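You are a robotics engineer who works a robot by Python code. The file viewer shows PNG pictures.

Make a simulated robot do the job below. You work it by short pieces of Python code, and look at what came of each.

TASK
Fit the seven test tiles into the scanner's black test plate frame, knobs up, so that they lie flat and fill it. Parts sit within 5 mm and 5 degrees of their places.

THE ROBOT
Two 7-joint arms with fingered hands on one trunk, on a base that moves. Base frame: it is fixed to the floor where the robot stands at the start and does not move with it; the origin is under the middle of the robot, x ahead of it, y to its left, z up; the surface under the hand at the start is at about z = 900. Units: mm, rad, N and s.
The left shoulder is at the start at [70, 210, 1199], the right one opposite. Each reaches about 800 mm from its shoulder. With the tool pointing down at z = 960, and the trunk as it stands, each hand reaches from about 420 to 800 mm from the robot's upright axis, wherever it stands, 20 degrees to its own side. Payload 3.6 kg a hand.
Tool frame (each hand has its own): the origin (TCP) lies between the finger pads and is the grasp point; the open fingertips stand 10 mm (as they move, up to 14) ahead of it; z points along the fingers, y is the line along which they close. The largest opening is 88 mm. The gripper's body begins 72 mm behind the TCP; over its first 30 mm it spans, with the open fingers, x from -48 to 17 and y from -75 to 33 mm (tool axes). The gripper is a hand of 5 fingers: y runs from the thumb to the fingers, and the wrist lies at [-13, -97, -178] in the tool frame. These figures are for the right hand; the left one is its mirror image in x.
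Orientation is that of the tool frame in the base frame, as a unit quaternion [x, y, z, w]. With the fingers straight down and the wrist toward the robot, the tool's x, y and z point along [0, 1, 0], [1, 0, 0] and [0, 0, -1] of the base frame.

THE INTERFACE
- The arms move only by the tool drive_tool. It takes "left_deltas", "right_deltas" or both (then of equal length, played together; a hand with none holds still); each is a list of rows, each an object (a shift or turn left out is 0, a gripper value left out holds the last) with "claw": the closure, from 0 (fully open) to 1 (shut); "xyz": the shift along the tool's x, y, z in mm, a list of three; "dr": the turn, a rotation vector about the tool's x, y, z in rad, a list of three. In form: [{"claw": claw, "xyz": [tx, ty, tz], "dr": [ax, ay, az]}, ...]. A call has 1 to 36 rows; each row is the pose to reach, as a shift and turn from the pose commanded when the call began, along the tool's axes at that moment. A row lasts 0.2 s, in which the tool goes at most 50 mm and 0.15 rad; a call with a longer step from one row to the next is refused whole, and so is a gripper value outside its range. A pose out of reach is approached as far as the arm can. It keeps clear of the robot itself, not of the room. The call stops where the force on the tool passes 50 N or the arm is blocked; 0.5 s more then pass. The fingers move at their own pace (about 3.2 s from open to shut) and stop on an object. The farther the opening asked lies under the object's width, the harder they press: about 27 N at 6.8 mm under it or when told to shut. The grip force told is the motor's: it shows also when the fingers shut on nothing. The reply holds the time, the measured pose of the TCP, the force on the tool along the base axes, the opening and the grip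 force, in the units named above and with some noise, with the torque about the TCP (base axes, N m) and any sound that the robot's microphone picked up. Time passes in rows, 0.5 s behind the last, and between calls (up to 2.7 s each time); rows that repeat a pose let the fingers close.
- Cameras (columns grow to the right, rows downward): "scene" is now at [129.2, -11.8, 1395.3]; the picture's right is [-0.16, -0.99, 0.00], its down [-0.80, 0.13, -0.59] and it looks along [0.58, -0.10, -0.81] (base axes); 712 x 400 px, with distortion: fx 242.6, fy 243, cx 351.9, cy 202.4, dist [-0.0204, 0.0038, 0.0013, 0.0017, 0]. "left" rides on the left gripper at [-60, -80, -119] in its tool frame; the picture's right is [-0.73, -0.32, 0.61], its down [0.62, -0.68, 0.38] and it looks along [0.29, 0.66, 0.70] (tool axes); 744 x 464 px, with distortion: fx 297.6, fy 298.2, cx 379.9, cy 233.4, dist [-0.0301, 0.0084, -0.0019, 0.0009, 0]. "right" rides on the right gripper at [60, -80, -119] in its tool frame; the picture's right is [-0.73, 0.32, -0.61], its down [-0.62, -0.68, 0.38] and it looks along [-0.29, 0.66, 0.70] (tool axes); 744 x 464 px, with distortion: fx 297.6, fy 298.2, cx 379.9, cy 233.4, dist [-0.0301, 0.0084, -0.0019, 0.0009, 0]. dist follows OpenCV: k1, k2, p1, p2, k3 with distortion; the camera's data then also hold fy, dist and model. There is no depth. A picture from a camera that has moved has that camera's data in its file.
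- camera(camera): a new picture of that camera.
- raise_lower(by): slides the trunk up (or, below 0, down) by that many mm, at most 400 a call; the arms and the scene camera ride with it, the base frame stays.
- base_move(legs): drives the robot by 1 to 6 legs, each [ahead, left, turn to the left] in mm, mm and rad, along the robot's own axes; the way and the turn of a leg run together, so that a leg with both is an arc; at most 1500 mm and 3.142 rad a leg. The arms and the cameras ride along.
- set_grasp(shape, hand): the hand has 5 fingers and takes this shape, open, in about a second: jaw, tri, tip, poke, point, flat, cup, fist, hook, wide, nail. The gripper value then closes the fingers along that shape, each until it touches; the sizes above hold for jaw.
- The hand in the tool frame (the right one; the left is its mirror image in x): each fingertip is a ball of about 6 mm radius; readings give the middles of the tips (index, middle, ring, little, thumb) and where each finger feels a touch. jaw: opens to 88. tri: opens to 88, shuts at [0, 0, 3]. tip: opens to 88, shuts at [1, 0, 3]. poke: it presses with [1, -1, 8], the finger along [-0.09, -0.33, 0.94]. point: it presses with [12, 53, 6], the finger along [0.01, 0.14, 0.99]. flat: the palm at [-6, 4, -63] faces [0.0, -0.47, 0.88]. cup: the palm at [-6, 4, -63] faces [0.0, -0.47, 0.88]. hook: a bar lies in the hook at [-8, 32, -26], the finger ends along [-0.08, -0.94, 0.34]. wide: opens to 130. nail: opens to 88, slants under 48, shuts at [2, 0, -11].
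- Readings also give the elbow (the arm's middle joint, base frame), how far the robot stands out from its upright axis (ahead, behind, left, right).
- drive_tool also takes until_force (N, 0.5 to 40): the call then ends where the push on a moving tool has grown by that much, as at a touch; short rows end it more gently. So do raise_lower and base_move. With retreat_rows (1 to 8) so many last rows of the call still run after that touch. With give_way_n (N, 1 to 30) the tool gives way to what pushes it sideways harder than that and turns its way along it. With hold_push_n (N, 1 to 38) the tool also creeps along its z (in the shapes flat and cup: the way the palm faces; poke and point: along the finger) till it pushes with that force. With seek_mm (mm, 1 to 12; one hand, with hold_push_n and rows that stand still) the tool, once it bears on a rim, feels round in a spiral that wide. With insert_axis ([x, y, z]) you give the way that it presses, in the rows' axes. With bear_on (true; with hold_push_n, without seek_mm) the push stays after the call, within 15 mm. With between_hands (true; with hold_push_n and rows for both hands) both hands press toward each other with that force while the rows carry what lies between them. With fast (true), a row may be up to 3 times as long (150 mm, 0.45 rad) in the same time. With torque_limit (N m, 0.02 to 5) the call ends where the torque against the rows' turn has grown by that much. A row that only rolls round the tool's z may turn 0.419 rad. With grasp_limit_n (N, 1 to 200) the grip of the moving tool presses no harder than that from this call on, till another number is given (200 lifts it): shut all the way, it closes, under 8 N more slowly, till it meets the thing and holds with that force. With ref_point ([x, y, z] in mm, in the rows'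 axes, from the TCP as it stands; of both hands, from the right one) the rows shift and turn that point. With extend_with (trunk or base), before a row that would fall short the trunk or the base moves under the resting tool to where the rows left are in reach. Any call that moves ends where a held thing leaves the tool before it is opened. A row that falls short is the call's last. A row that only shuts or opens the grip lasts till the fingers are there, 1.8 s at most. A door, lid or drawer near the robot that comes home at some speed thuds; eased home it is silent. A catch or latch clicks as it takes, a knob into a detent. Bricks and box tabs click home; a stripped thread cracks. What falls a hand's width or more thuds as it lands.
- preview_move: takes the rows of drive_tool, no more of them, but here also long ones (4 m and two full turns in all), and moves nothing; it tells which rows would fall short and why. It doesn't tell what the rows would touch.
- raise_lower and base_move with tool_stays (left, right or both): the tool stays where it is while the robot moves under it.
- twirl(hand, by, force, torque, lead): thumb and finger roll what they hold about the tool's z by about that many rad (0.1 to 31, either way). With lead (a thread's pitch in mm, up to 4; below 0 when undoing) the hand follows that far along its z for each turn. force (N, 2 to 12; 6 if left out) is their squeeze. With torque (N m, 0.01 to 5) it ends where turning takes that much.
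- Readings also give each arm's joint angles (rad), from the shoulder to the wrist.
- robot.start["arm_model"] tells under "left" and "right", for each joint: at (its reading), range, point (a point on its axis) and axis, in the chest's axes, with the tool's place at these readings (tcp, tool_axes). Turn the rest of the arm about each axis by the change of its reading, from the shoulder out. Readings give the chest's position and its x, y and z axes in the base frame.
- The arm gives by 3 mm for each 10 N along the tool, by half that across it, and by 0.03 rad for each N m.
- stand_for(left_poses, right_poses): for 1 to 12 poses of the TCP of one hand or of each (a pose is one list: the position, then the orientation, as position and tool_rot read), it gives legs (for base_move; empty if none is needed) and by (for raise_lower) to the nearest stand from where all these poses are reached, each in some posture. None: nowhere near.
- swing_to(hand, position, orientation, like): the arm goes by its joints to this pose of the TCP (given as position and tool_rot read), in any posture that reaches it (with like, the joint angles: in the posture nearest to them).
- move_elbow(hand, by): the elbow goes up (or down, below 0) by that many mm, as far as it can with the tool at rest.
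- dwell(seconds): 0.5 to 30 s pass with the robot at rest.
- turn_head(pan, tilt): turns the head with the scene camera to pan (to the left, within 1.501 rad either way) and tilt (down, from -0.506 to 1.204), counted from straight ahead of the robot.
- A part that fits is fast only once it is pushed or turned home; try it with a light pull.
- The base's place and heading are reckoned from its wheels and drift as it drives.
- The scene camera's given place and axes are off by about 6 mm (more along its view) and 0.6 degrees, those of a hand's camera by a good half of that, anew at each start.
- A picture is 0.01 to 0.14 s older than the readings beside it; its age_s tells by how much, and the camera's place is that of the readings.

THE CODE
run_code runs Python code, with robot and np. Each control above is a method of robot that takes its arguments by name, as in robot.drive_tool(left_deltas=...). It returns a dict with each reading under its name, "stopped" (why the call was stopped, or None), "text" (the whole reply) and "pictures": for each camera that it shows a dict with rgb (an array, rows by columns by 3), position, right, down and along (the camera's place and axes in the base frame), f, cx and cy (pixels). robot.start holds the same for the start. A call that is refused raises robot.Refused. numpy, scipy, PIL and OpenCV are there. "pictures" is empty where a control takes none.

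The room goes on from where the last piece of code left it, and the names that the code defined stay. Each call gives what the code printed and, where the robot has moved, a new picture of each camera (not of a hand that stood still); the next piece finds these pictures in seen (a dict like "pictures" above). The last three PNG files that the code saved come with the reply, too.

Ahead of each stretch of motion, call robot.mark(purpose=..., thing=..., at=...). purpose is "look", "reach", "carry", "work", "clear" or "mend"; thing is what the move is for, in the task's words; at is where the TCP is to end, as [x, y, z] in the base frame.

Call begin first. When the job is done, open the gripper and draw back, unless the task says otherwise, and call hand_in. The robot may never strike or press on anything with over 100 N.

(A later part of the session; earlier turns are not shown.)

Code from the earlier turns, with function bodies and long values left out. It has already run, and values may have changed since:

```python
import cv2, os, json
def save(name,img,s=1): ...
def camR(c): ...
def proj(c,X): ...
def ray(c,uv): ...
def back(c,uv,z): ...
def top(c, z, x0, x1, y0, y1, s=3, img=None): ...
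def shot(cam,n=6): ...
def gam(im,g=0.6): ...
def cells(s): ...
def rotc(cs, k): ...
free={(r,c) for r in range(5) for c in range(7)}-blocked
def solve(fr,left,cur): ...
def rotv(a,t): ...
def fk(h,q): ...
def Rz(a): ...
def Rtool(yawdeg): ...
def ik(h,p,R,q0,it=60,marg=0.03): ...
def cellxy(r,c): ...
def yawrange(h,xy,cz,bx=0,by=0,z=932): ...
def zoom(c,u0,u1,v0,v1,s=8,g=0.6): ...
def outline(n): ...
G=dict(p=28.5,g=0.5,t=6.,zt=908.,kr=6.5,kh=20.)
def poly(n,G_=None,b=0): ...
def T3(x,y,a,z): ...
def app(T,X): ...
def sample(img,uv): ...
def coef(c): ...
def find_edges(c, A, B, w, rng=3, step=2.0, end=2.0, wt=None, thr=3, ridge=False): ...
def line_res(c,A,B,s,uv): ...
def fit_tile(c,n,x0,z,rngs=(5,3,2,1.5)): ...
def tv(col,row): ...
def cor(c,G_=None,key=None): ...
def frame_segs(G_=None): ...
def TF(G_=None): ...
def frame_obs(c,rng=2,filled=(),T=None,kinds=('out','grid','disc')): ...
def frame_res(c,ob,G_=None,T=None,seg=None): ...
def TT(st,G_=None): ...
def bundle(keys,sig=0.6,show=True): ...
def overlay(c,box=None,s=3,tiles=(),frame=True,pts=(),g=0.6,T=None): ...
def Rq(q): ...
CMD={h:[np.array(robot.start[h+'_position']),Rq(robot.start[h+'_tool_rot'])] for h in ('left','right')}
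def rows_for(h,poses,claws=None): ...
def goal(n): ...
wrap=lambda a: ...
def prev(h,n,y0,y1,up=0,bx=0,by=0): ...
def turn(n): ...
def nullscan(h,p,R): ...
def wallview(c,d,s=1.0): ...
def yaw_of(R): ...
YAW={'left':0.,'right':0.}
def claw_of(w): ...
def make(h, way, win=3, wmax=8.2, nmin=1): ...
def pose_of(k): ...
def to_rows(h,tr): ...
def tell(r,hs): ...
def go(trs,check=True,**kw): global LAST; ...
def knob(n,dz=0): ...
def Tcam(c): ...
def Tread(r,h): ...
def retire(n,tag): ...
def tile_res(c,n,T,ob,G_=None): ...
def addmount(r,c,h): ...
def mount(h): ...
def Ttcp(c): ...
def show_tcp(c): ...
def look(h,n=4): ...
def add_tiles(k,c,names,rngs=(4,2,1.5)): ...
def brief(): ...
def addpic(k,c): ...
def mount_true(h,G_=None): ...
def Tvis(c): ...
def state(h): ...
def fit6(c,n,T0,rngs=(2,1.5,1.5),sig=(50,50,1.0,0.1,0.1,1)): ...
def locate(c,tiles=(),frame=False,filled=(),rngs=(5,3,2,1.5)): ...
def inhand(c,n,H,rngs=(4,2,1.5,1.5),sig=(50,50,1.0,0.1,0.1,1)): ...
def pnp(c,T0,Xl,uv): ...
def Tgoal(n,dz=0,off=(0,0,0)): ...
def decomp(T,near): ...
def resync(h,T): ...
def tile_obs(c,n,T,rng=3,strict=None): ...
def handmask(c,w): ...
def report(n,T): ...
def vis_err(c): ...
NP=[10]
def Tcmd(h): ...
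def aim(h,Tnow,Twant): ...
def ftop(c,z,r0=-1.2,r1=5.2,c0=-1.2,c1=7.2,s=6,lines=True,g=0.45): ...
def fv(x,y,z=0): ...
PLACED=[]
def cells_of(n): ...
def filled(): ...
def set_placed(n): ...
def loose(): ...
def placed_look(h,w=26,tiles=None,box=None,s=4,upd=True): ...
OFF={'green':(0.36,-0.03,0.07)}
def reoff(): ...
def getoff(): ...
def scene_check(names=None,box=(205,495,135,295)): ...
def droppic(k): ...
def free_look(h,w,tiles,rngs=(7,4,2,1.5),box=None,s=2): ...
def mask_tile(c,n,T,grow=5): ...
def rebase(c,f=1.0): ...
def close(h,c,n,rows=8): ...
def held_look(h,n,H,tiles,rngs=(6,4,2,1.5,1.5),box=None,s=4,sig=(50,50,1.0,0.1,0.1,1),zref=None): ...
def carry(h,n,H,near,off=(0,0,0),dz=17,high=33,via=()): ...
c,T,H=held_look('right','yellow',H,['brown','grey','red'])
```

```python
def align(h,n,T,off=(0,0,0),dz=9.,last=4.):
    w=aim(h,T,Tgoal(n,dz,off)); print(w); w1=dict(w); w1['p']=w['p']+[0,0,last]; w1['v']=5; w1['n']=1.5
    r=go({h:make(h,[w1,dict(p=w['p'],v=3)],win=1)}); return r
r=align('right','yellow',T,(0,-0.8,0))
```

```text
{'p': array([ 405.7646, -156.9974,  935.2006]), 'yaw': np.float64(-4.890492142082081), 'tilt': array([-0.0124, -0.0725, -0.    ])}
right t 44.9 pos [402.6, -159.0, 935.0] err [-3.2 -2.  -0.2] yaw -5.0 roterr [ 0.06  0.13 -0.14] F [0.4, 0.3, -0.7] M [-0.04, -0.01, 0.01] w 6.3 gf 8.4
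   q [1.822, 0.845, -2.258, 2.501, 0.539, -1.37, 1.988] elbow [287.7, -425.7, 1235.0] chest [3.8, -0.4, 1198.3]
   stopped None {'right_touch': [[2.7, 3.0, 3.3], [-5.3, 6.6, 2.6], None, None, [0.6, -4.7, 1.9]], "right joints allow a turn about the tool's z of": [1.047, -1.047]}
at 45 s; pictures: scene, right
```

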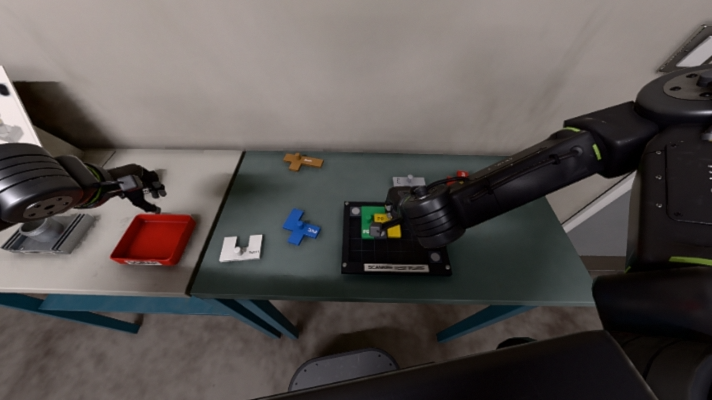

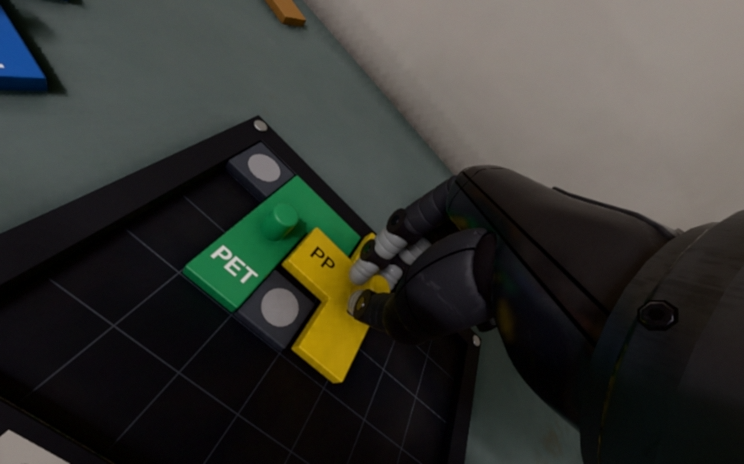

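```python
c,T,H=held_look('right','yellow',H,[])
```

```text
tcp [ 403.21 -159.75  936.05] minus cmd [-2.55 -2.75  0.85] rot [ 0.01  0.05 -0.23]
R20 shift [ 1.27 -0.72  0.18] [-0.04  0.09  0.03] n {} 324 rms 0.13
  seen tcp [ 404.52 -160.23  936.12] minus cmd [-1.25 -3.24  0.92] rot [ 0.07  0.08 -0.14]
yellow pos [ 403.95 -160.17  925.76] yaw -100.36 tilt [ 1.7  -1.02] sd [0.12 0.1  0.22] [0.29 0.3  0.14] n 107 med 0.11
  in tool [ 0.06 -1.31 10.29] change [ 0.39  0.11 -0.33] [-0.91  1.82 -0.8 ]
  yellow off (frame axes) [ 0.55 -0.21  9.35] rot [ 1.86 -0.69  0.46] bottom corners x 0.29 0.74 y -0.32 0.35 z 8.42 10.86
at 45 s; pictures: a.png
```

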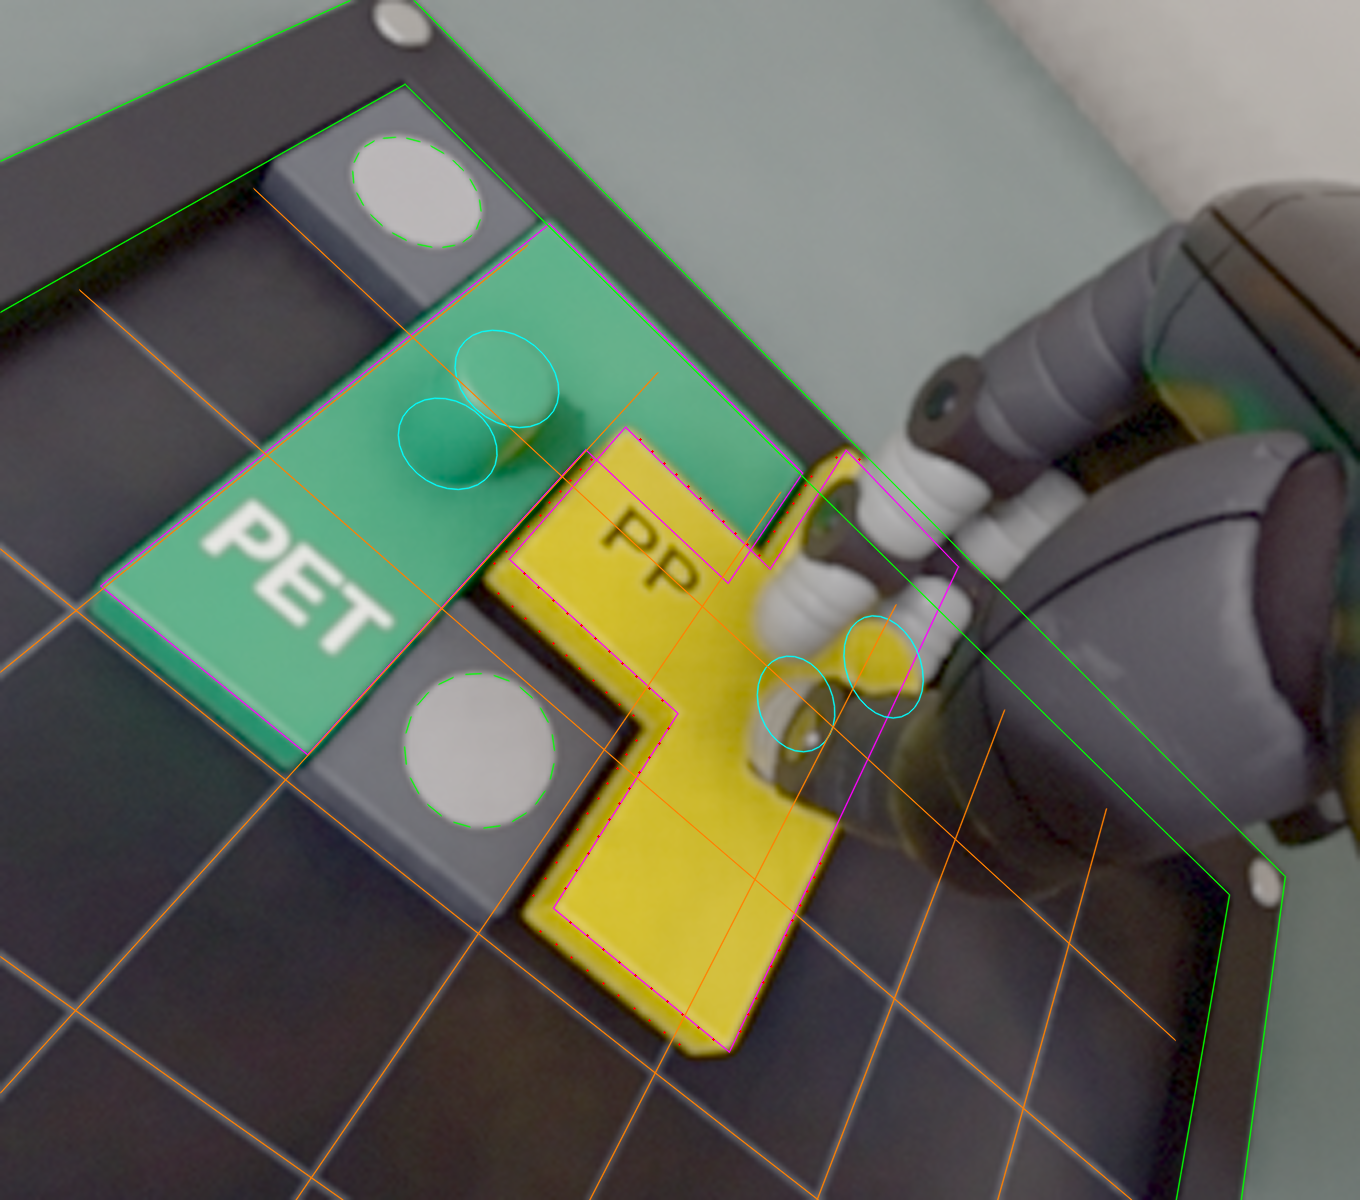

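```python
def insert(h,n,T,off_in,off_end,dz_end=-0.4,force=4):
    dz=T[2,3]-Tgoal(n)[2,3]
    w1=aim(h,T,Tgoal(n,min(8.0,dz),off_in)); w2=aim(h,T,Tgoal(n,3.5,off_in)); w3=aim(h,T,Tgoal(n,dz_end,off_end))
    w1['n']=1
    for w in (w1,w2,w3): w['v']=2.3
    r=go({h:make(h,[w1,w2,w3],win=0.6)},until_force=force); print(r[h+'_fingertips']); return r
r=insert('right','yellow',T,(-0.2,-0.7,0),(0,0,0))
```

```text
right t 46.2 pos [401.9, -158.3, 925.8] err [-3.6 -1.9  0.5] yaw -5.1 roterr [ 0.02 -0.01  0.09] F [0.5, 0.8, 1.3] M [0.01, 0.02, -0.03] w 6.5 gf 7.8
   q [1.798, 0.81, -2.258, 2.48, 0.546, -1.391, 1.988] elbow [295.6, -416.4, 1233.5] chest [3.7, -0.2, 1198.3]
   stopped None {'right_touch': [[3.6, 3.1, 2.3], [-5.0, 7.3, 2.9], None, None, [1.0, -4.9, 2.4]], "right joints allow a turn about the tool's z of": [1.047, -1.047]}
[[7.3, 4.9, 2.8], [-6.8, 10.4, 3.1], [-21.2, -4.1, -54.9], [-30.7, -5.3, -58.7], [1.3, -9.5, 1.8]]
at 46 s; pictures: scene, right
```

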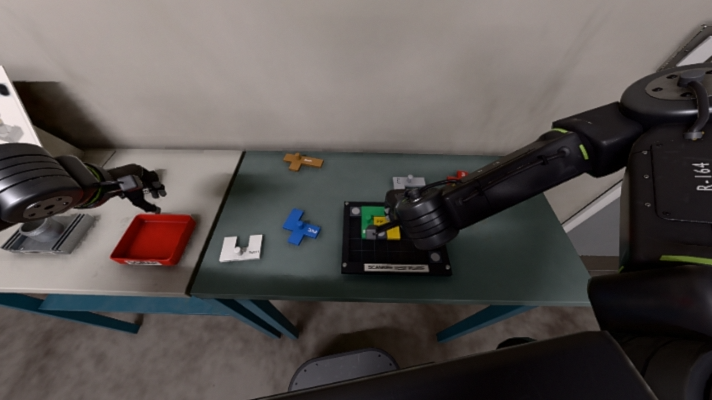

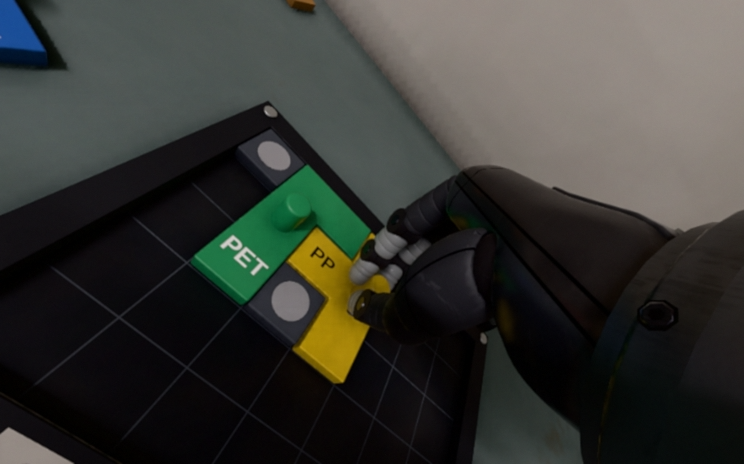

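```python
c,T,H=held_look('right','yellow',H,[])
```

```text
tcp [ 401.94 -158.5   926.91] minus cmd [-3.52 -2.08  1.59] rot [ 0.19 -0.17  0.24]
R21 shift [ 1.9  -0.59  0.49] [0.03 0.02 0.12] n {} 309 rms 0.15
  seen tcp [ 403.76 -159.16  927.39] minus cmd [-1.7  -2.73  2.07] rot [ 0.11 -0.09  0.3 ]
yellow pos [ 403.41 -160.49  916.52] yaw -100.89 tilt [-1.02 -0.25] sd [0.12 0.11 0.23] [0.34 0.31 0.16] n 92 med 0.11
  in tool [-0.97 -0.89 10.88] change [-1.04  0.42  0.59] [-0.17 -1.08  0.44]
  yellow off (frame axes) [ 0.07 -0.63  0.11] rot [-0.95 -0.44 -0.05] bottom corners x 0.11 0.16 y -0.78 -0.71 z -0.68 0.65
at 46 s; pictures: a.png
```

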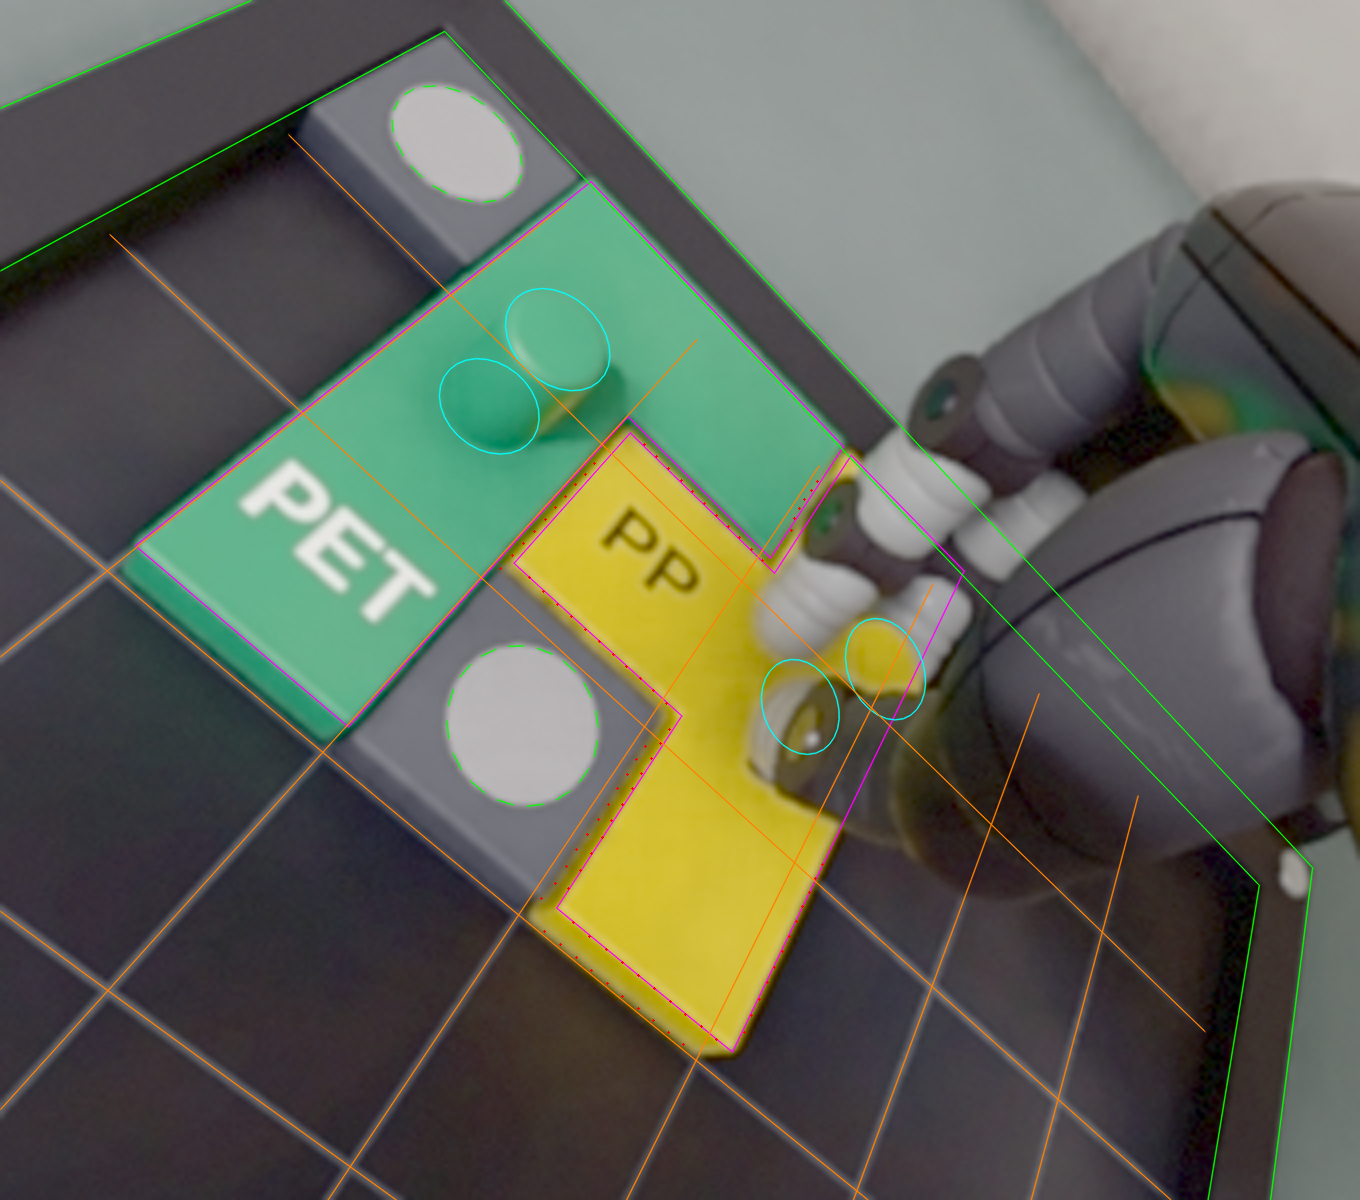

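```python
_tile_obs=tile_obs
def tile_obs(c,n,T,rng=3,strict=None):
    ob=_tile_obs(c,n,T,rng,strict); Fi=np.linalg.inv(TF()); o=app(Fi,T[:3,3]); p=G['p']
    if not len(ob) or not(-4.6*p<o[0]<.6*p and -6.6*p<o[1]<.6*p): return ob
    Pw=app(Fi@T,poly(n)-[0,0,G['t']]); i=ob[:,0].astype(int); X=Pw[i]+ob[:,1:2]*(Pw[(i+1)%len(Pw)]-Pw[i]); cl=app(Fi,c['position'])
    Y=X+(cl-X)*((G['hb']-X[:,2])/(cl[2]-X[:,2]))[:,None]; fl=filled()-cells_of(n); own=cells_of(n)
    ce=[(int(round(-y[0]/p)),int(round(-y[1]/p))) for y in Y]
    hid=np.array([(k not in free or k in fl) for k in ce])&(X[:,2]<G['hb']+.3)&(ob[:,4]==1)
    return ob[~hid]
def release(h,d=(0,0,0),w=26):
    k=state(h); k[:3]+=fv(*d); k2=k.copy(); k2[4]=claw_of(w)
    return go({h:np.array(([k,k] if np.linalg.norm(d)>0.2 else [])+[k2,k2])})
r=release('right',(0,0.8,-0.2))
```

```text
right t 48.6 pos [402.0, -157.4, 925.7] err [-3.6 -1.8  0.6] yaw -5.0 roterr [0.1  0.07 0.18] F [-0.3, 0.8, 2.7] M [0.01, 0.09, 0.02] w 25.8 gf 0.1
   q [1.796, 0.806, -2.257, 2.478, 0.548, -1.391, 1.99] elbow [296.4, -418.4, 1229.5] chest [3.4, 0.0, 1198.3]
   stopped None {'left_mean force': [-0.07, -0.1, 0.04], 'right_mean force': [0.28, 0.27, 1.65], 'right_touch': [None, None, None, None, [2.9, -25.0, 10.0]], "right joints allow a turn about the tool's z of": [1.047, -1.047]}
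at 49 s; pictures: scene, right
```

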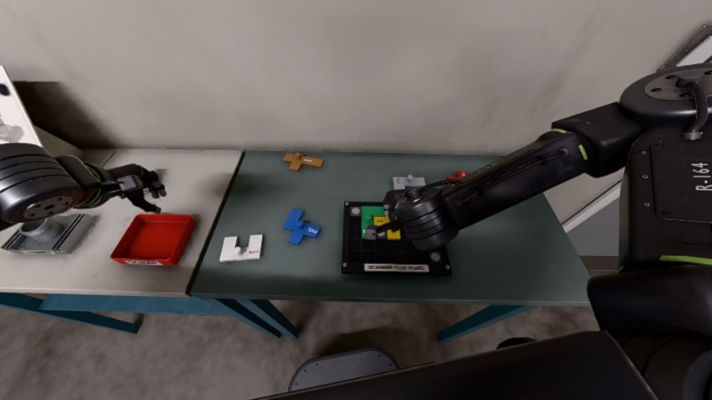

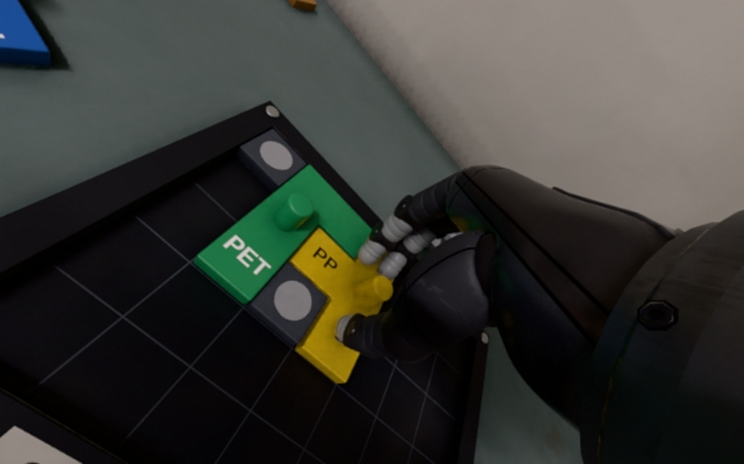

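```python
set_placed('yellow'); c=placed_look('right',tiles=[]); getoff()
print(turn('grey'),turn('white'))
```

```text
tcp [ 400.62 -157.91  925.43] minus cmd [-5.   -2.27  0.31] rot [0.13 0.02 0.22]
R22 shift [ 2.55 -0.56  1.43] [-0.04  0.03  0.04] n {} 316 rms 0.17
  seen tcp [ 403.25 -158.37  926.86] minus cmd [-2.36 -2.74  1.74] rot [0.14 0.02 0.28]
   green lies off [0.49 0.26] 0.39 n 121 edges 6 rms 0.19
   yellow lies off [-0.21 -0.88] 0.1 n 70 edges 6 rms 0.24
89.33829789013623 173.5986857595658
at 49 s; pictures: a.png
```

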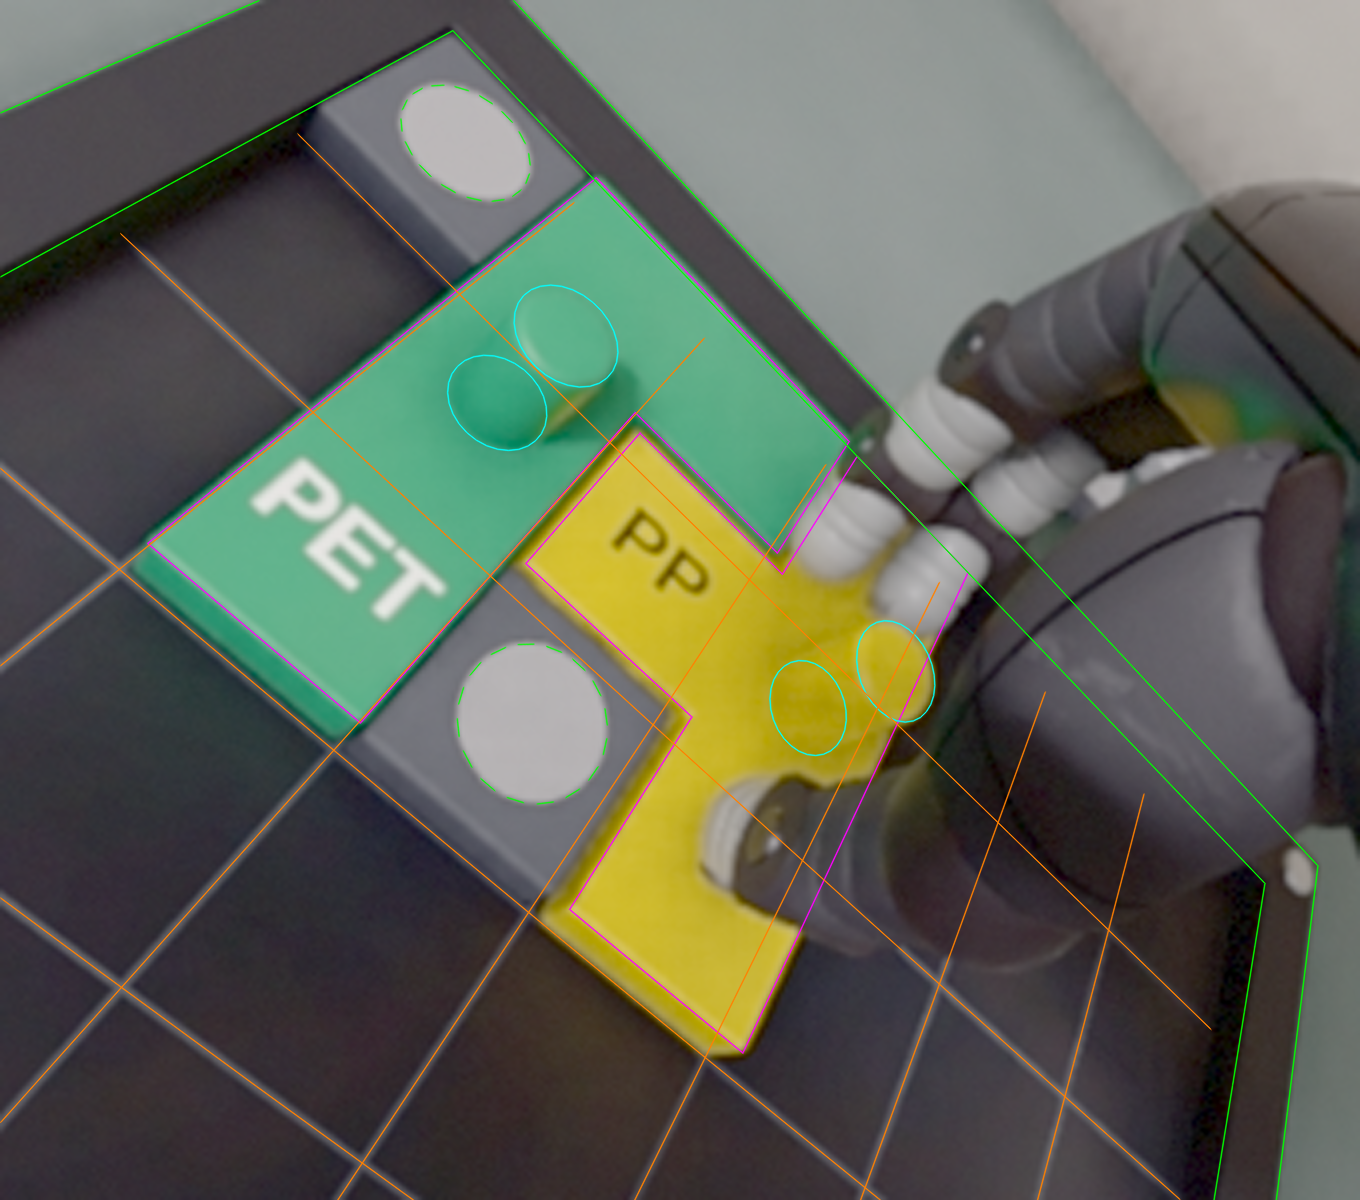

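```python
print((np.linalg.inv(Tvis(c))@TT('yellow@'))[:3,3])
robot.mark(purpose='work',thing='yellow test tile',at=[float(a) for a in CMD['right'][0]])
k=state('right'); k[:3]+=fv(0,0,1.2); k[4]=1
r=go({'right':np.array([k]*6)}); print(r['right_fingertips'])
```

```text
[-1.9506 -0.572  10.5088]
right t 50.5 pos [402.8, -158.8, 927.3] err [-2.8 -3.2  1. ] yaw -5.0 roterr [ 0.09 -0.09  0.26] F [0.2, 0.7, -1.0] M [0.04, 0.02, 0.01] w 4.0 gf 5.5
   q [1.798, 0.81, -2.257, 2.48, 0.548, -1.393, 1.988] elbow [296.8, -416.4, 1230.8] chest [3.8, -0.3, 1198.3]
   stopped None {'left_mean force': [-0.02, 0.2, 0.21], 'right_mean force': [-0.23, 0.23, 0.31], 'right_touch': [[2.4, 1.2, 3.4], [-6.6, 7.2, 2.6], None, None, [-0.5, -5.3, 2.9]], "right joints allow a turn about the tool's z of": [1.047, -1.047]}
[[6.8, 3.8, 3.3], [-8.3, 11.0, 2.4], [-21.2, -6.7, -51.6], [-31.9, -5.9, -56.6], [0.0, -9.5, 1.9]]
at 50 s; pictures: scene, right
```

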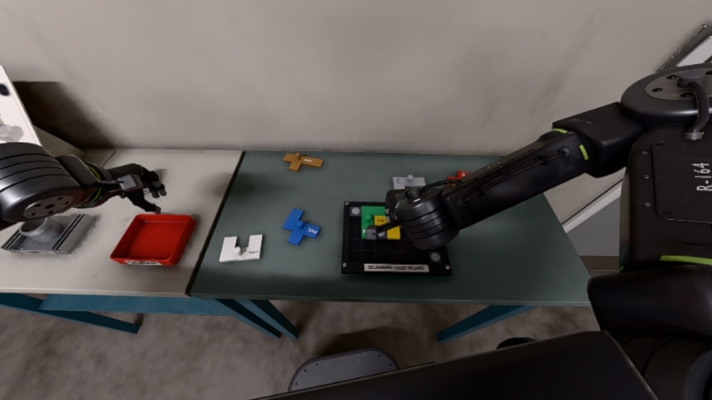

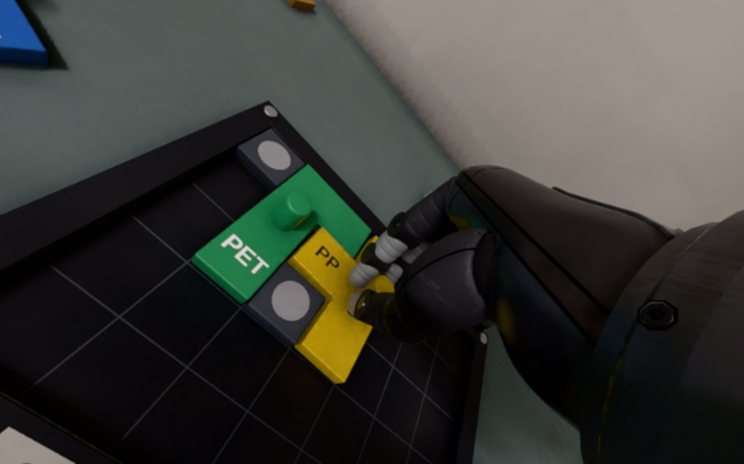

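```python
Hn=np.linalg.inv(Tvis(c))@Tgoal('yellow',-0.8)
c,T,H=held_look('right','yellow',Hn,[],rngs=(4,2,1.5,1.5))
```

```text
tcp [ 402.82 -158.33  926.03] minus cmd [-2.79 -2.69 -0.29] rot [ 0.11 -0.06  0.26]
R23 shift [ 0.87 -0.94  1.32] [-0.02  0.04  0.03] n {} 307 rms 0.13
  seen tcp [ 403.71 -159.19  927.31] minus cmd [-1.9  -3.55  1.  ] rot [ 0.11 -0.05  0.3 ]
yellow pos [ 402.85 -161.05  918.22] yaw -103.09 tilt [0.21 1.57] sd [0.13 0.12 0.23] [0.34 0.3  0.19] n 76 med 0.08
  in tool [-1.61 -1.23  9.1 ] change [-0.54 -0.91 -2.19] [ 1.72 -0.07  2.22]
  yellow off (frame axes) [-0.37 -1.29  1.81] rot [-0.12  1.58 -2.26] bottom corners x -1.14 1.08 y -2.94 0.34 z 0.64 2.98
at 50 s; pictures: a.png
```

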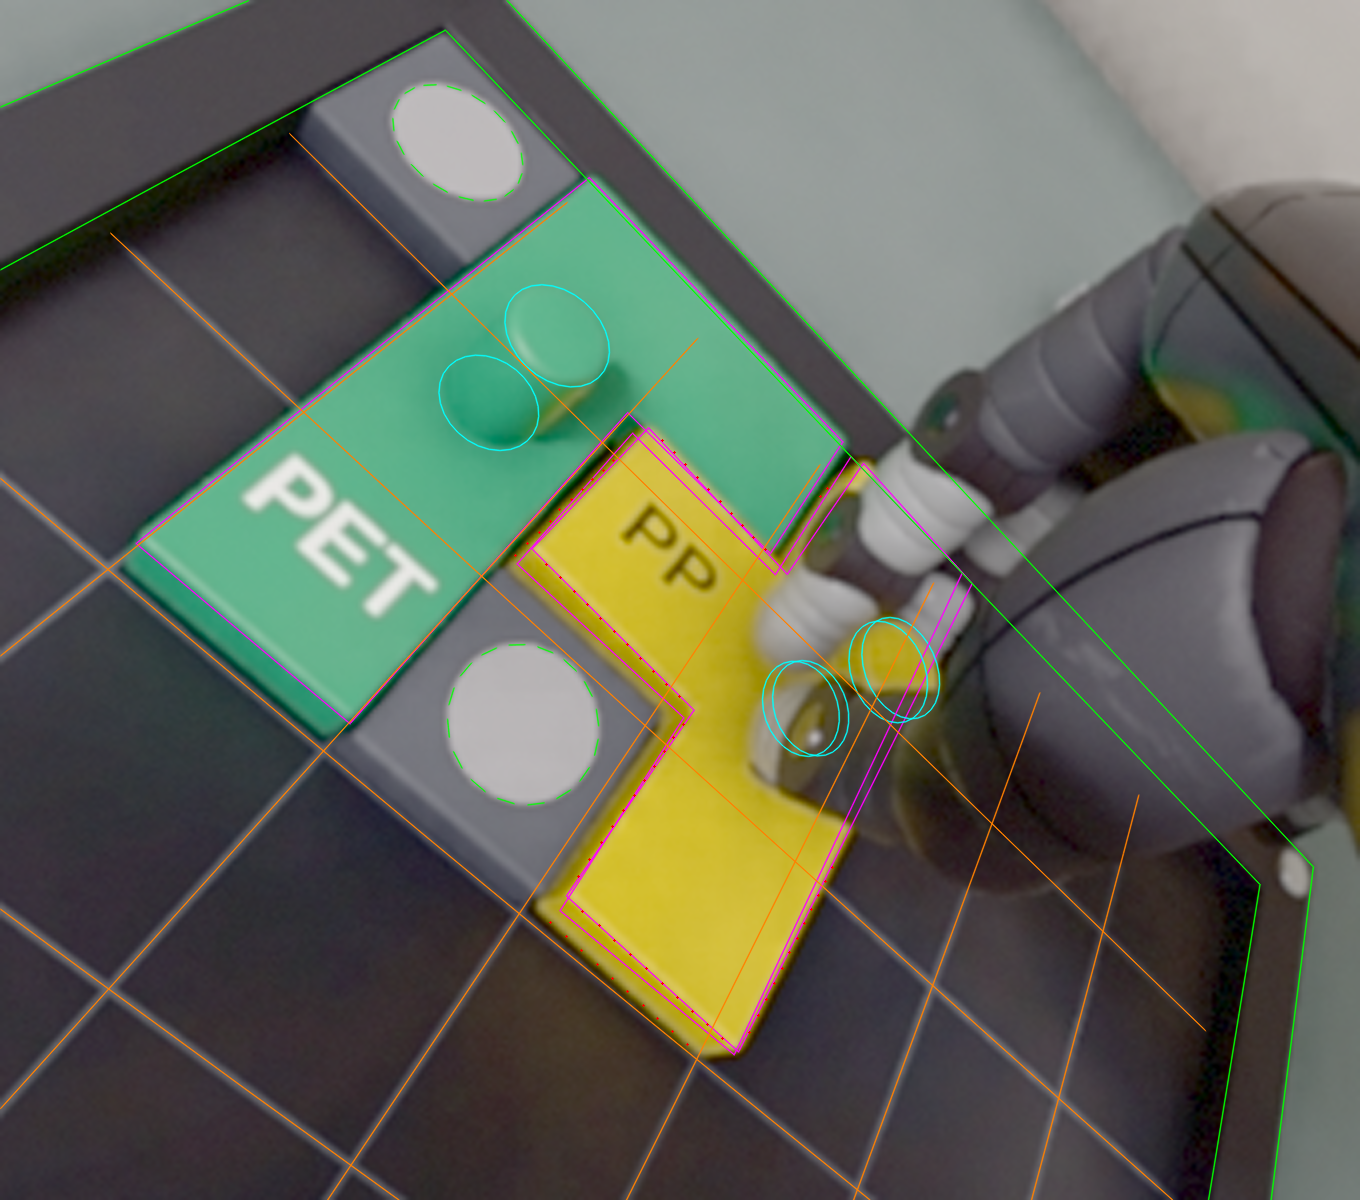

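```python
w=dict(p=CMD['right'][0]+fv(0.2,2.6,-0.5),yaw=YAW['right']+2.3,v=1.2)
r=go({'right':make('right',[w],win=0.6)}); print(r['right_fingertips'])
```

```text
right t 51.5 pos [402.8, -155.0, 926.1] err [-3.5 -1.9  0.3] yaw -3.1 roterr [-0.31  0.02 -0.19] F [0.2, 0.5, -0.1] M [-0.02, 0.0, -0.01] w 4.3 gf 5.6
   q [1.801, 0.803, -2.257, 2.475, 0.548, -1.377, 1.96] elbow [299.1, -415.7, 1234.1] chest [3.8, -0.4, 1198.3]
   stopped None {'right_touch': [[2.7, 1.3, 3.1], [-6.2, 7.5, 2.7], None, None, [-2.2, -5.0, 3.1]], "right joints allow a turn about the tool's z of": [1.047, -1.047]}
[[7.4, 3.2, 3.2], [-8.3, 11.0, 2.4], [-21.1, -5.7, -53.4], [-30.1, -4.6, -58.9], [0.0, -9.5, 1.9]]
at 51 s; pictures: scene
```

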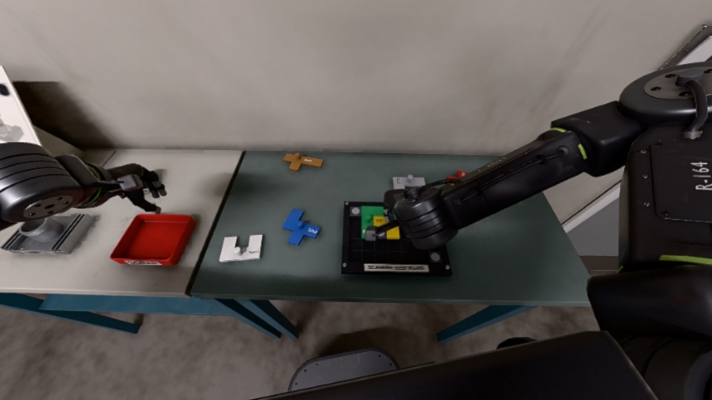

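```python
c,T,H=held_look('right','yellow',H,[],rngs=(4,2,1.5,1.5))
```

```text
tcp [ 403.66 -155.8   926.32] minus cmd [-2.64 -2.68  0.51] rot [-0.3  -0.05 -0.19]
R24 shift [ 0.81 -0.58  0.71] [0.11 0.01 0.01] n {} 308 rms 0.14
  seen tcp [ 404.22 -156.51  926.93] minus cmd [-2.07 -3.39  1.12] rot [-0.32  0.03 -0.25]
yellow pos [ 403.33 -158.42  918.35] yaw -100.96 tilt [-1.14  1.43] sd [0.17 0.35 0.35] [0.54 0.34 0.34] n 64 med 0.07
  in tool [-1.57 -1.26  8.6 ] change [ 0.04 -0.03 -0.5 ] [-0.37 -0.69 -0.43]
  yellow off (frame axes) [-0.39  1.39  1.94] rot [-1.39  1.19 -0.14] bottom corners x -0.57 -0.44 y 1.11 1.34 z 0.66 3.13
at 51 s; pictures: a.png
```

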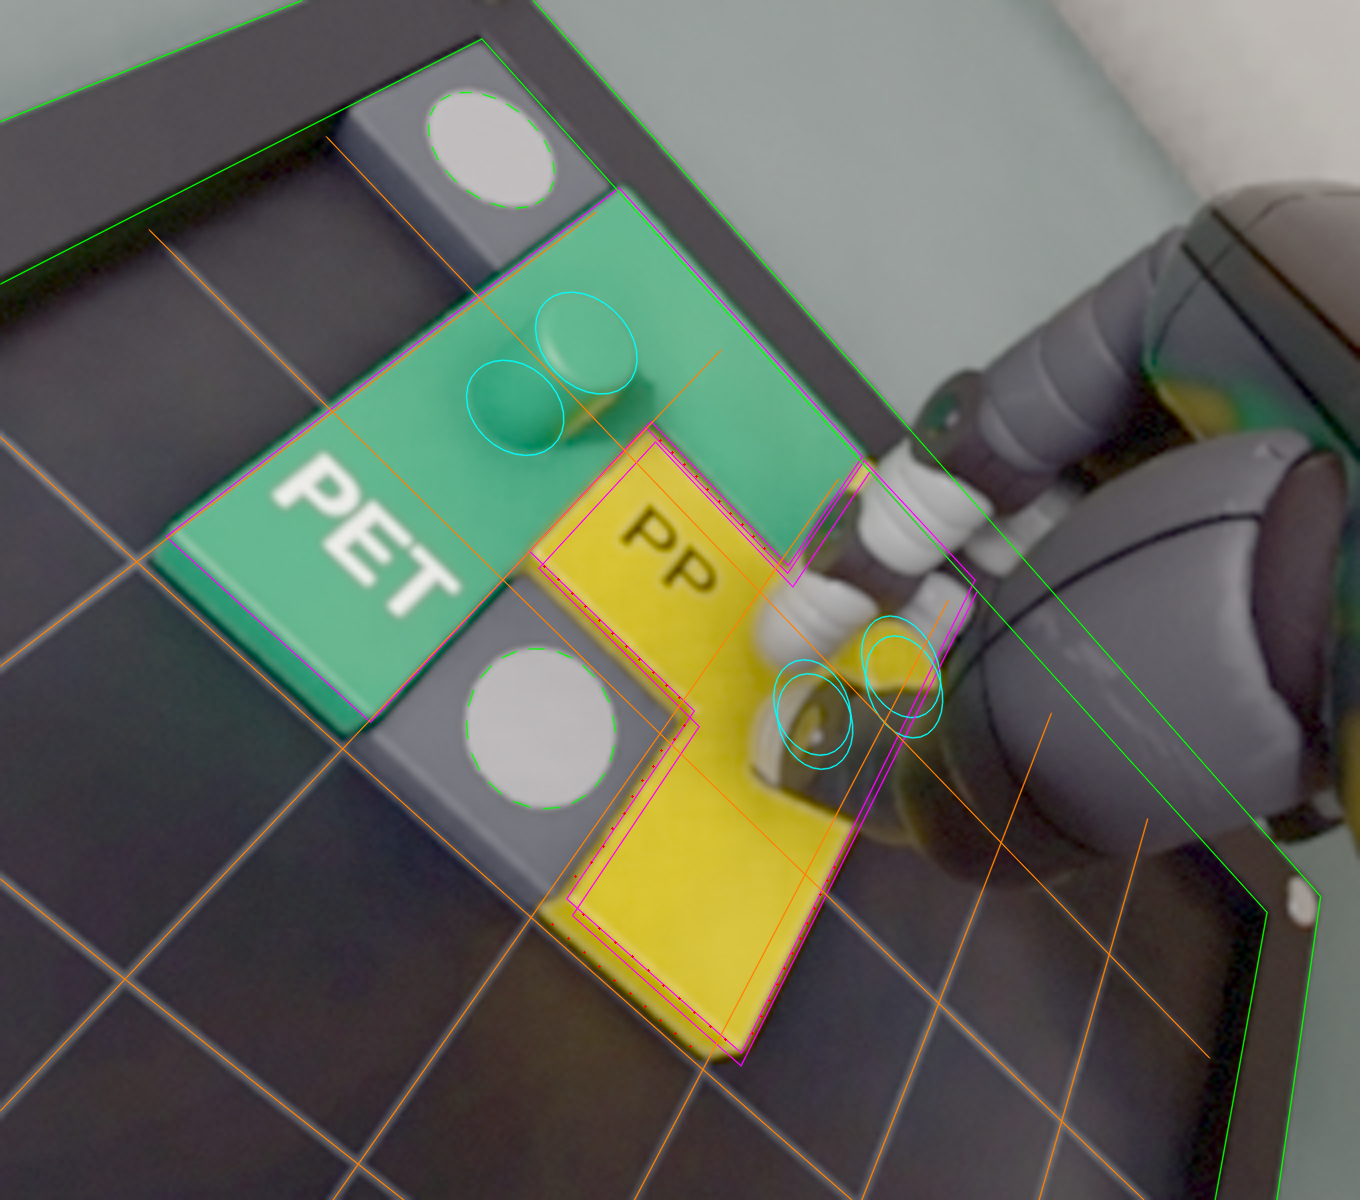

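```python
robot.mark(purpose='clear',thing='yellow test tile',at=[float(a) for a in CMD['right'][0]])
r=release('right',w=22)
```

```text
right t 53.2 pos [402.8, -154.8, 926.3] err [-3.5 -1.7  0.5] yaw -3.1 roterr [-0.31  0.02 -0.19] F [-0.2, -0.6, -0.2] M [0.0, -0.01, -0.01] w 22.2 gf 0.0
   q [1.801, 0.803, -2.257, 2.477, 0.548, -1.377, 1.96] elbow [299.1, -415.7, 1234.1] chest [3.8, -0.3, 1198.3]
   stopped None {'left_mean force': [0.11, 0.15, -0.05], 'right_mean force': [0.06, -0.18, -0.19], "right joints allow a turn about the tool's z of": [1.047, -1.047]}
at 53 s; pictures: scene, right
```

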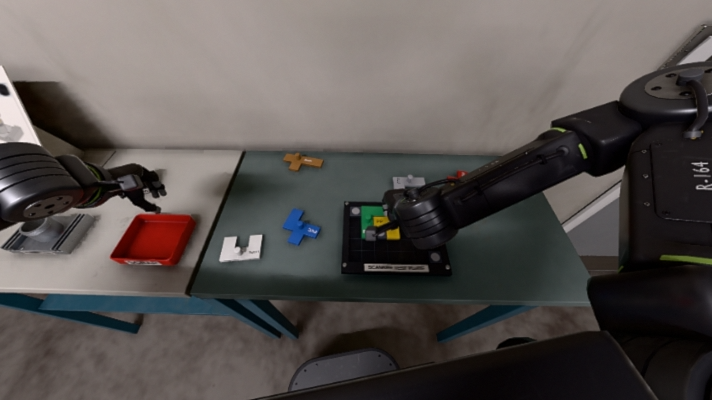

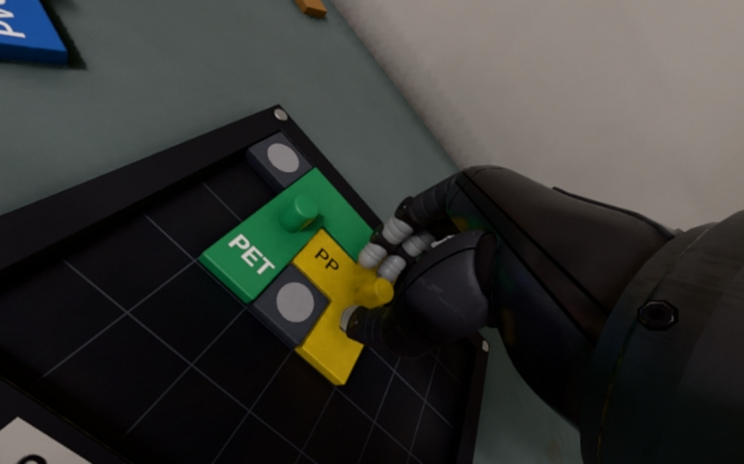

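```python
OFF['yellow']=(0,0.7,0); reoff(); c=placed_look('right',22,tiles=[]); getoff()
```

```text
tcp [ 403.68 -155.53  926.53] minus cmd [-2.61 -2.4   0.71] rot [-0.3  -0.06 -0.16]
R25 shift [ 0.65 -0.64  0.89] [0.05 0.05 0.08] n {} 312 rms 0.14
  seen tcp [ 404.2  -156.17  927.32] minus cmd [-2.1  -3.04  1.5 ] rot [-0.33  0.04 -0.12]
   green lies off [0.82 0.51] 0.29 n 118 edges 5 rms 0.25
   yellow lies off [0.1  0.43] 0.61 n 62 edges 5 rms 0.17
at 53 s; pictures: a.png
```

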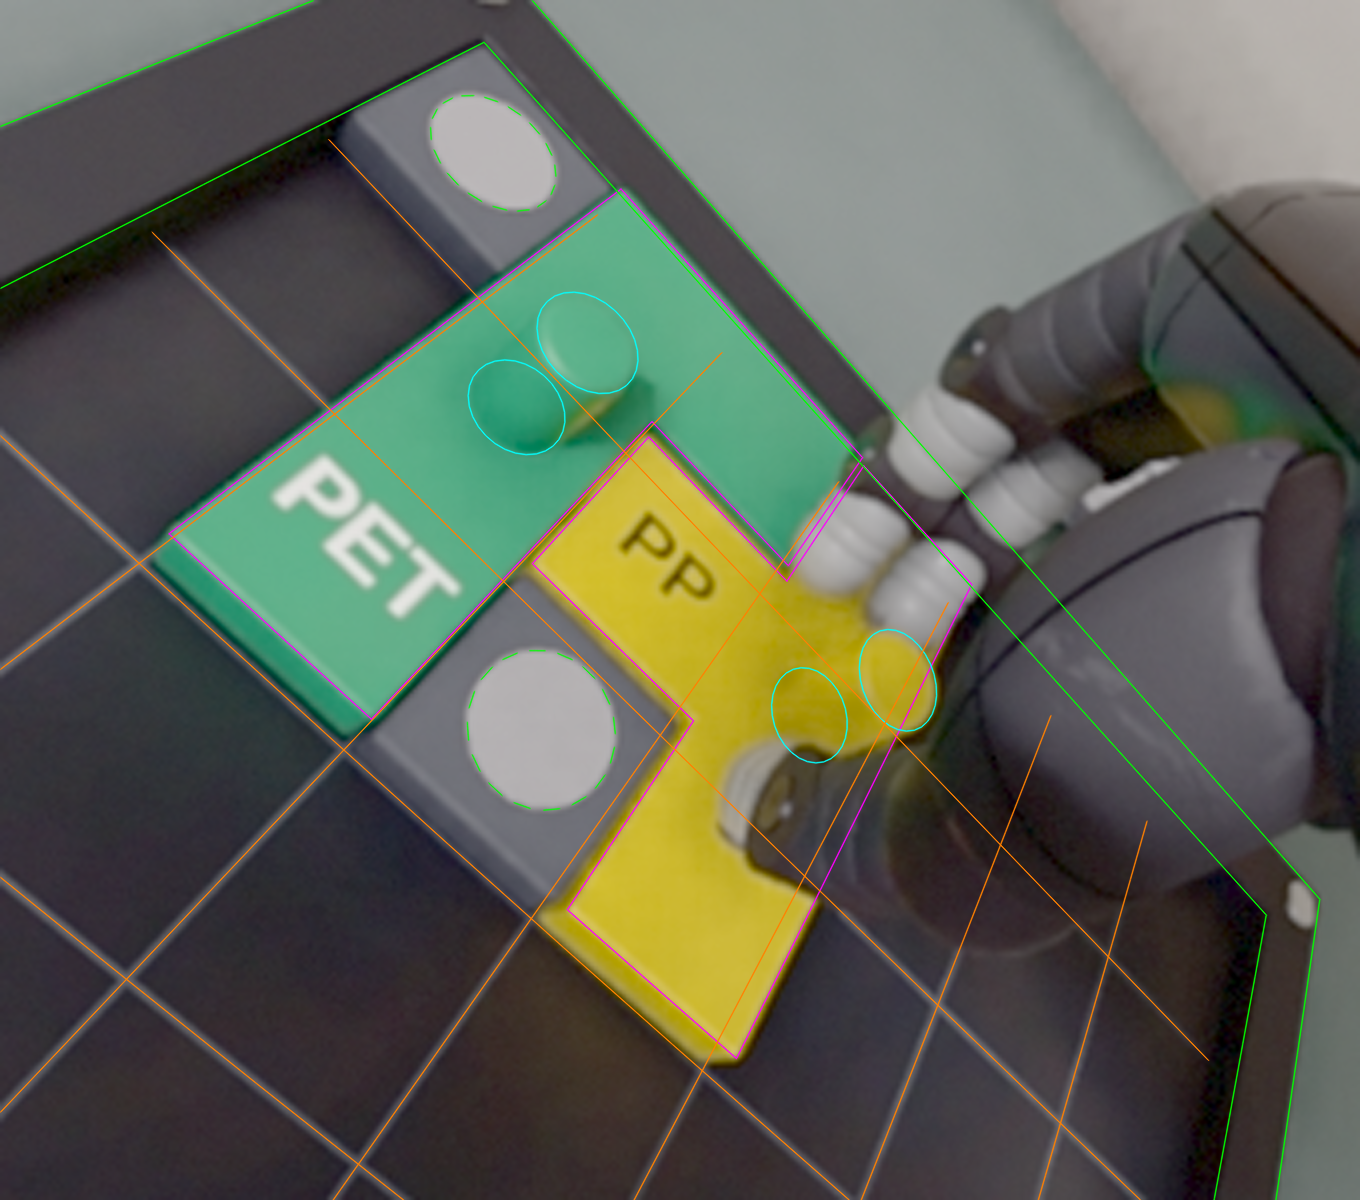

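```python
G['fw']-=0.3; G['fc']=0.3
def reach(h,n,yaw,z=958.,via=(),w=30,dz=0.8,v=42):
    robot.mark(purpose='reach',thing=f'{n} test tile',at=[float(a) for a in knob(n,dz)])
    up=CMD[h][0].copy(); way=[]
    if up[2]<z-1: up[2]=z; way.append(dict(p=up,v=15))
    a=knob(n); a[2]=z
    tr=make(h,way+list(via)+[dict(p=a,yaw=yaw,tilt=np.zeros(3),claw=claw_of(w),v=v),dict(p=knob(n,dz),v=11)],win=2); print(len(tr)); return tr
rebase(c,0.7)
r=go({'right':reach('right','grey',-10,v=32)})
```

```text
12
right t 56.0 pos [519.4, -239.4, 922.7] err [-1.4 -0.3 -1.7] yaw -10.0 roterr [-0.18 -0.15  0.02] F [-0.2, 0.0, 0.6] M [-0.02, -0.02, -0.02] w 28.6 gf 0.1
   q [1.798, 0.969, -2.176, 2.04, 0.77, -1.026, 1.573] elbow [260.5, -449.7, 1224.3] chest [4.1, -0.6, 1197.8]
   stopped None {"right joints allow a turn about the tool's z of": [1.745, -0.698]}
at 56 s; pictures: scene, right
```

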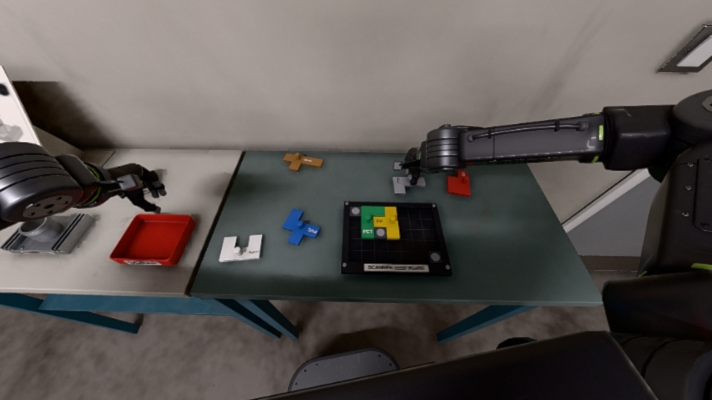

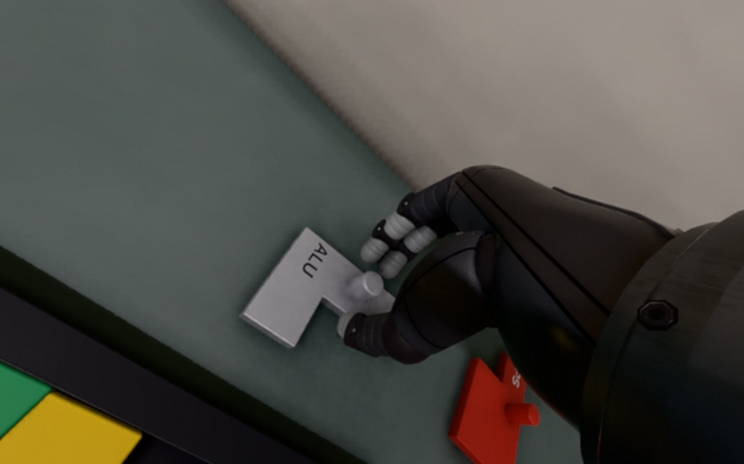

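```python
c=free_look('right',30,['grey','brown']); print('tile in tool',(np.linalg.inv(Tvis(c))@TT('grey'))[:3,3])
x,ob,e=fit_tile(cor(c),'grey',[G['grey'+a] for a in 'xya'],TT('grey')[2,3],(3,2,1.5)); print(x-[G['grey'+a] for a in 'xya'],len(ob),e)
cs=scene_check(['brown','blue','white'])
```

```text
tcp [ 519.45 -240.13  923.07] minus cmd [-1.38 -1.04 -1.28] rot [-0.17  0.02  0.05]
R26 shift [-0.09 -0.75  1.18] [-0.01 -0.04  0.  ] n {'grey': 48, 'brown': 0} 0 rms 0.16
  seen tcp [ 519.4  -240.96  924.32] minus cmd [-1.44 -1.87 -0.04] rot [-0.2   0.    0.04]
tile in tool [ 2.1385  1.0826 13.7559]
[0.0064 0.0149 0.0002] 48 0.07461529733574244
S27 shift [ 0.27 -0.14 -0.17] [ 0.02 -0.01 -0.01] n {'brown': 125, 'blue': 123, 'white': 129} 481 rms 0.17
   brown [ 0.12 -0.  ] 0.14 125 0.14
   blue [-0.01  0.48] 0.2 123 0.17
   white [-0.66 -0.14] 0.27 130 0.31
   green@ [0.54 0.85] 0.75 101 0.66
   yellow@ [-0.73  0.11] 0.16 104 0.35
at 56 s; pictures: a.png, b.png
```

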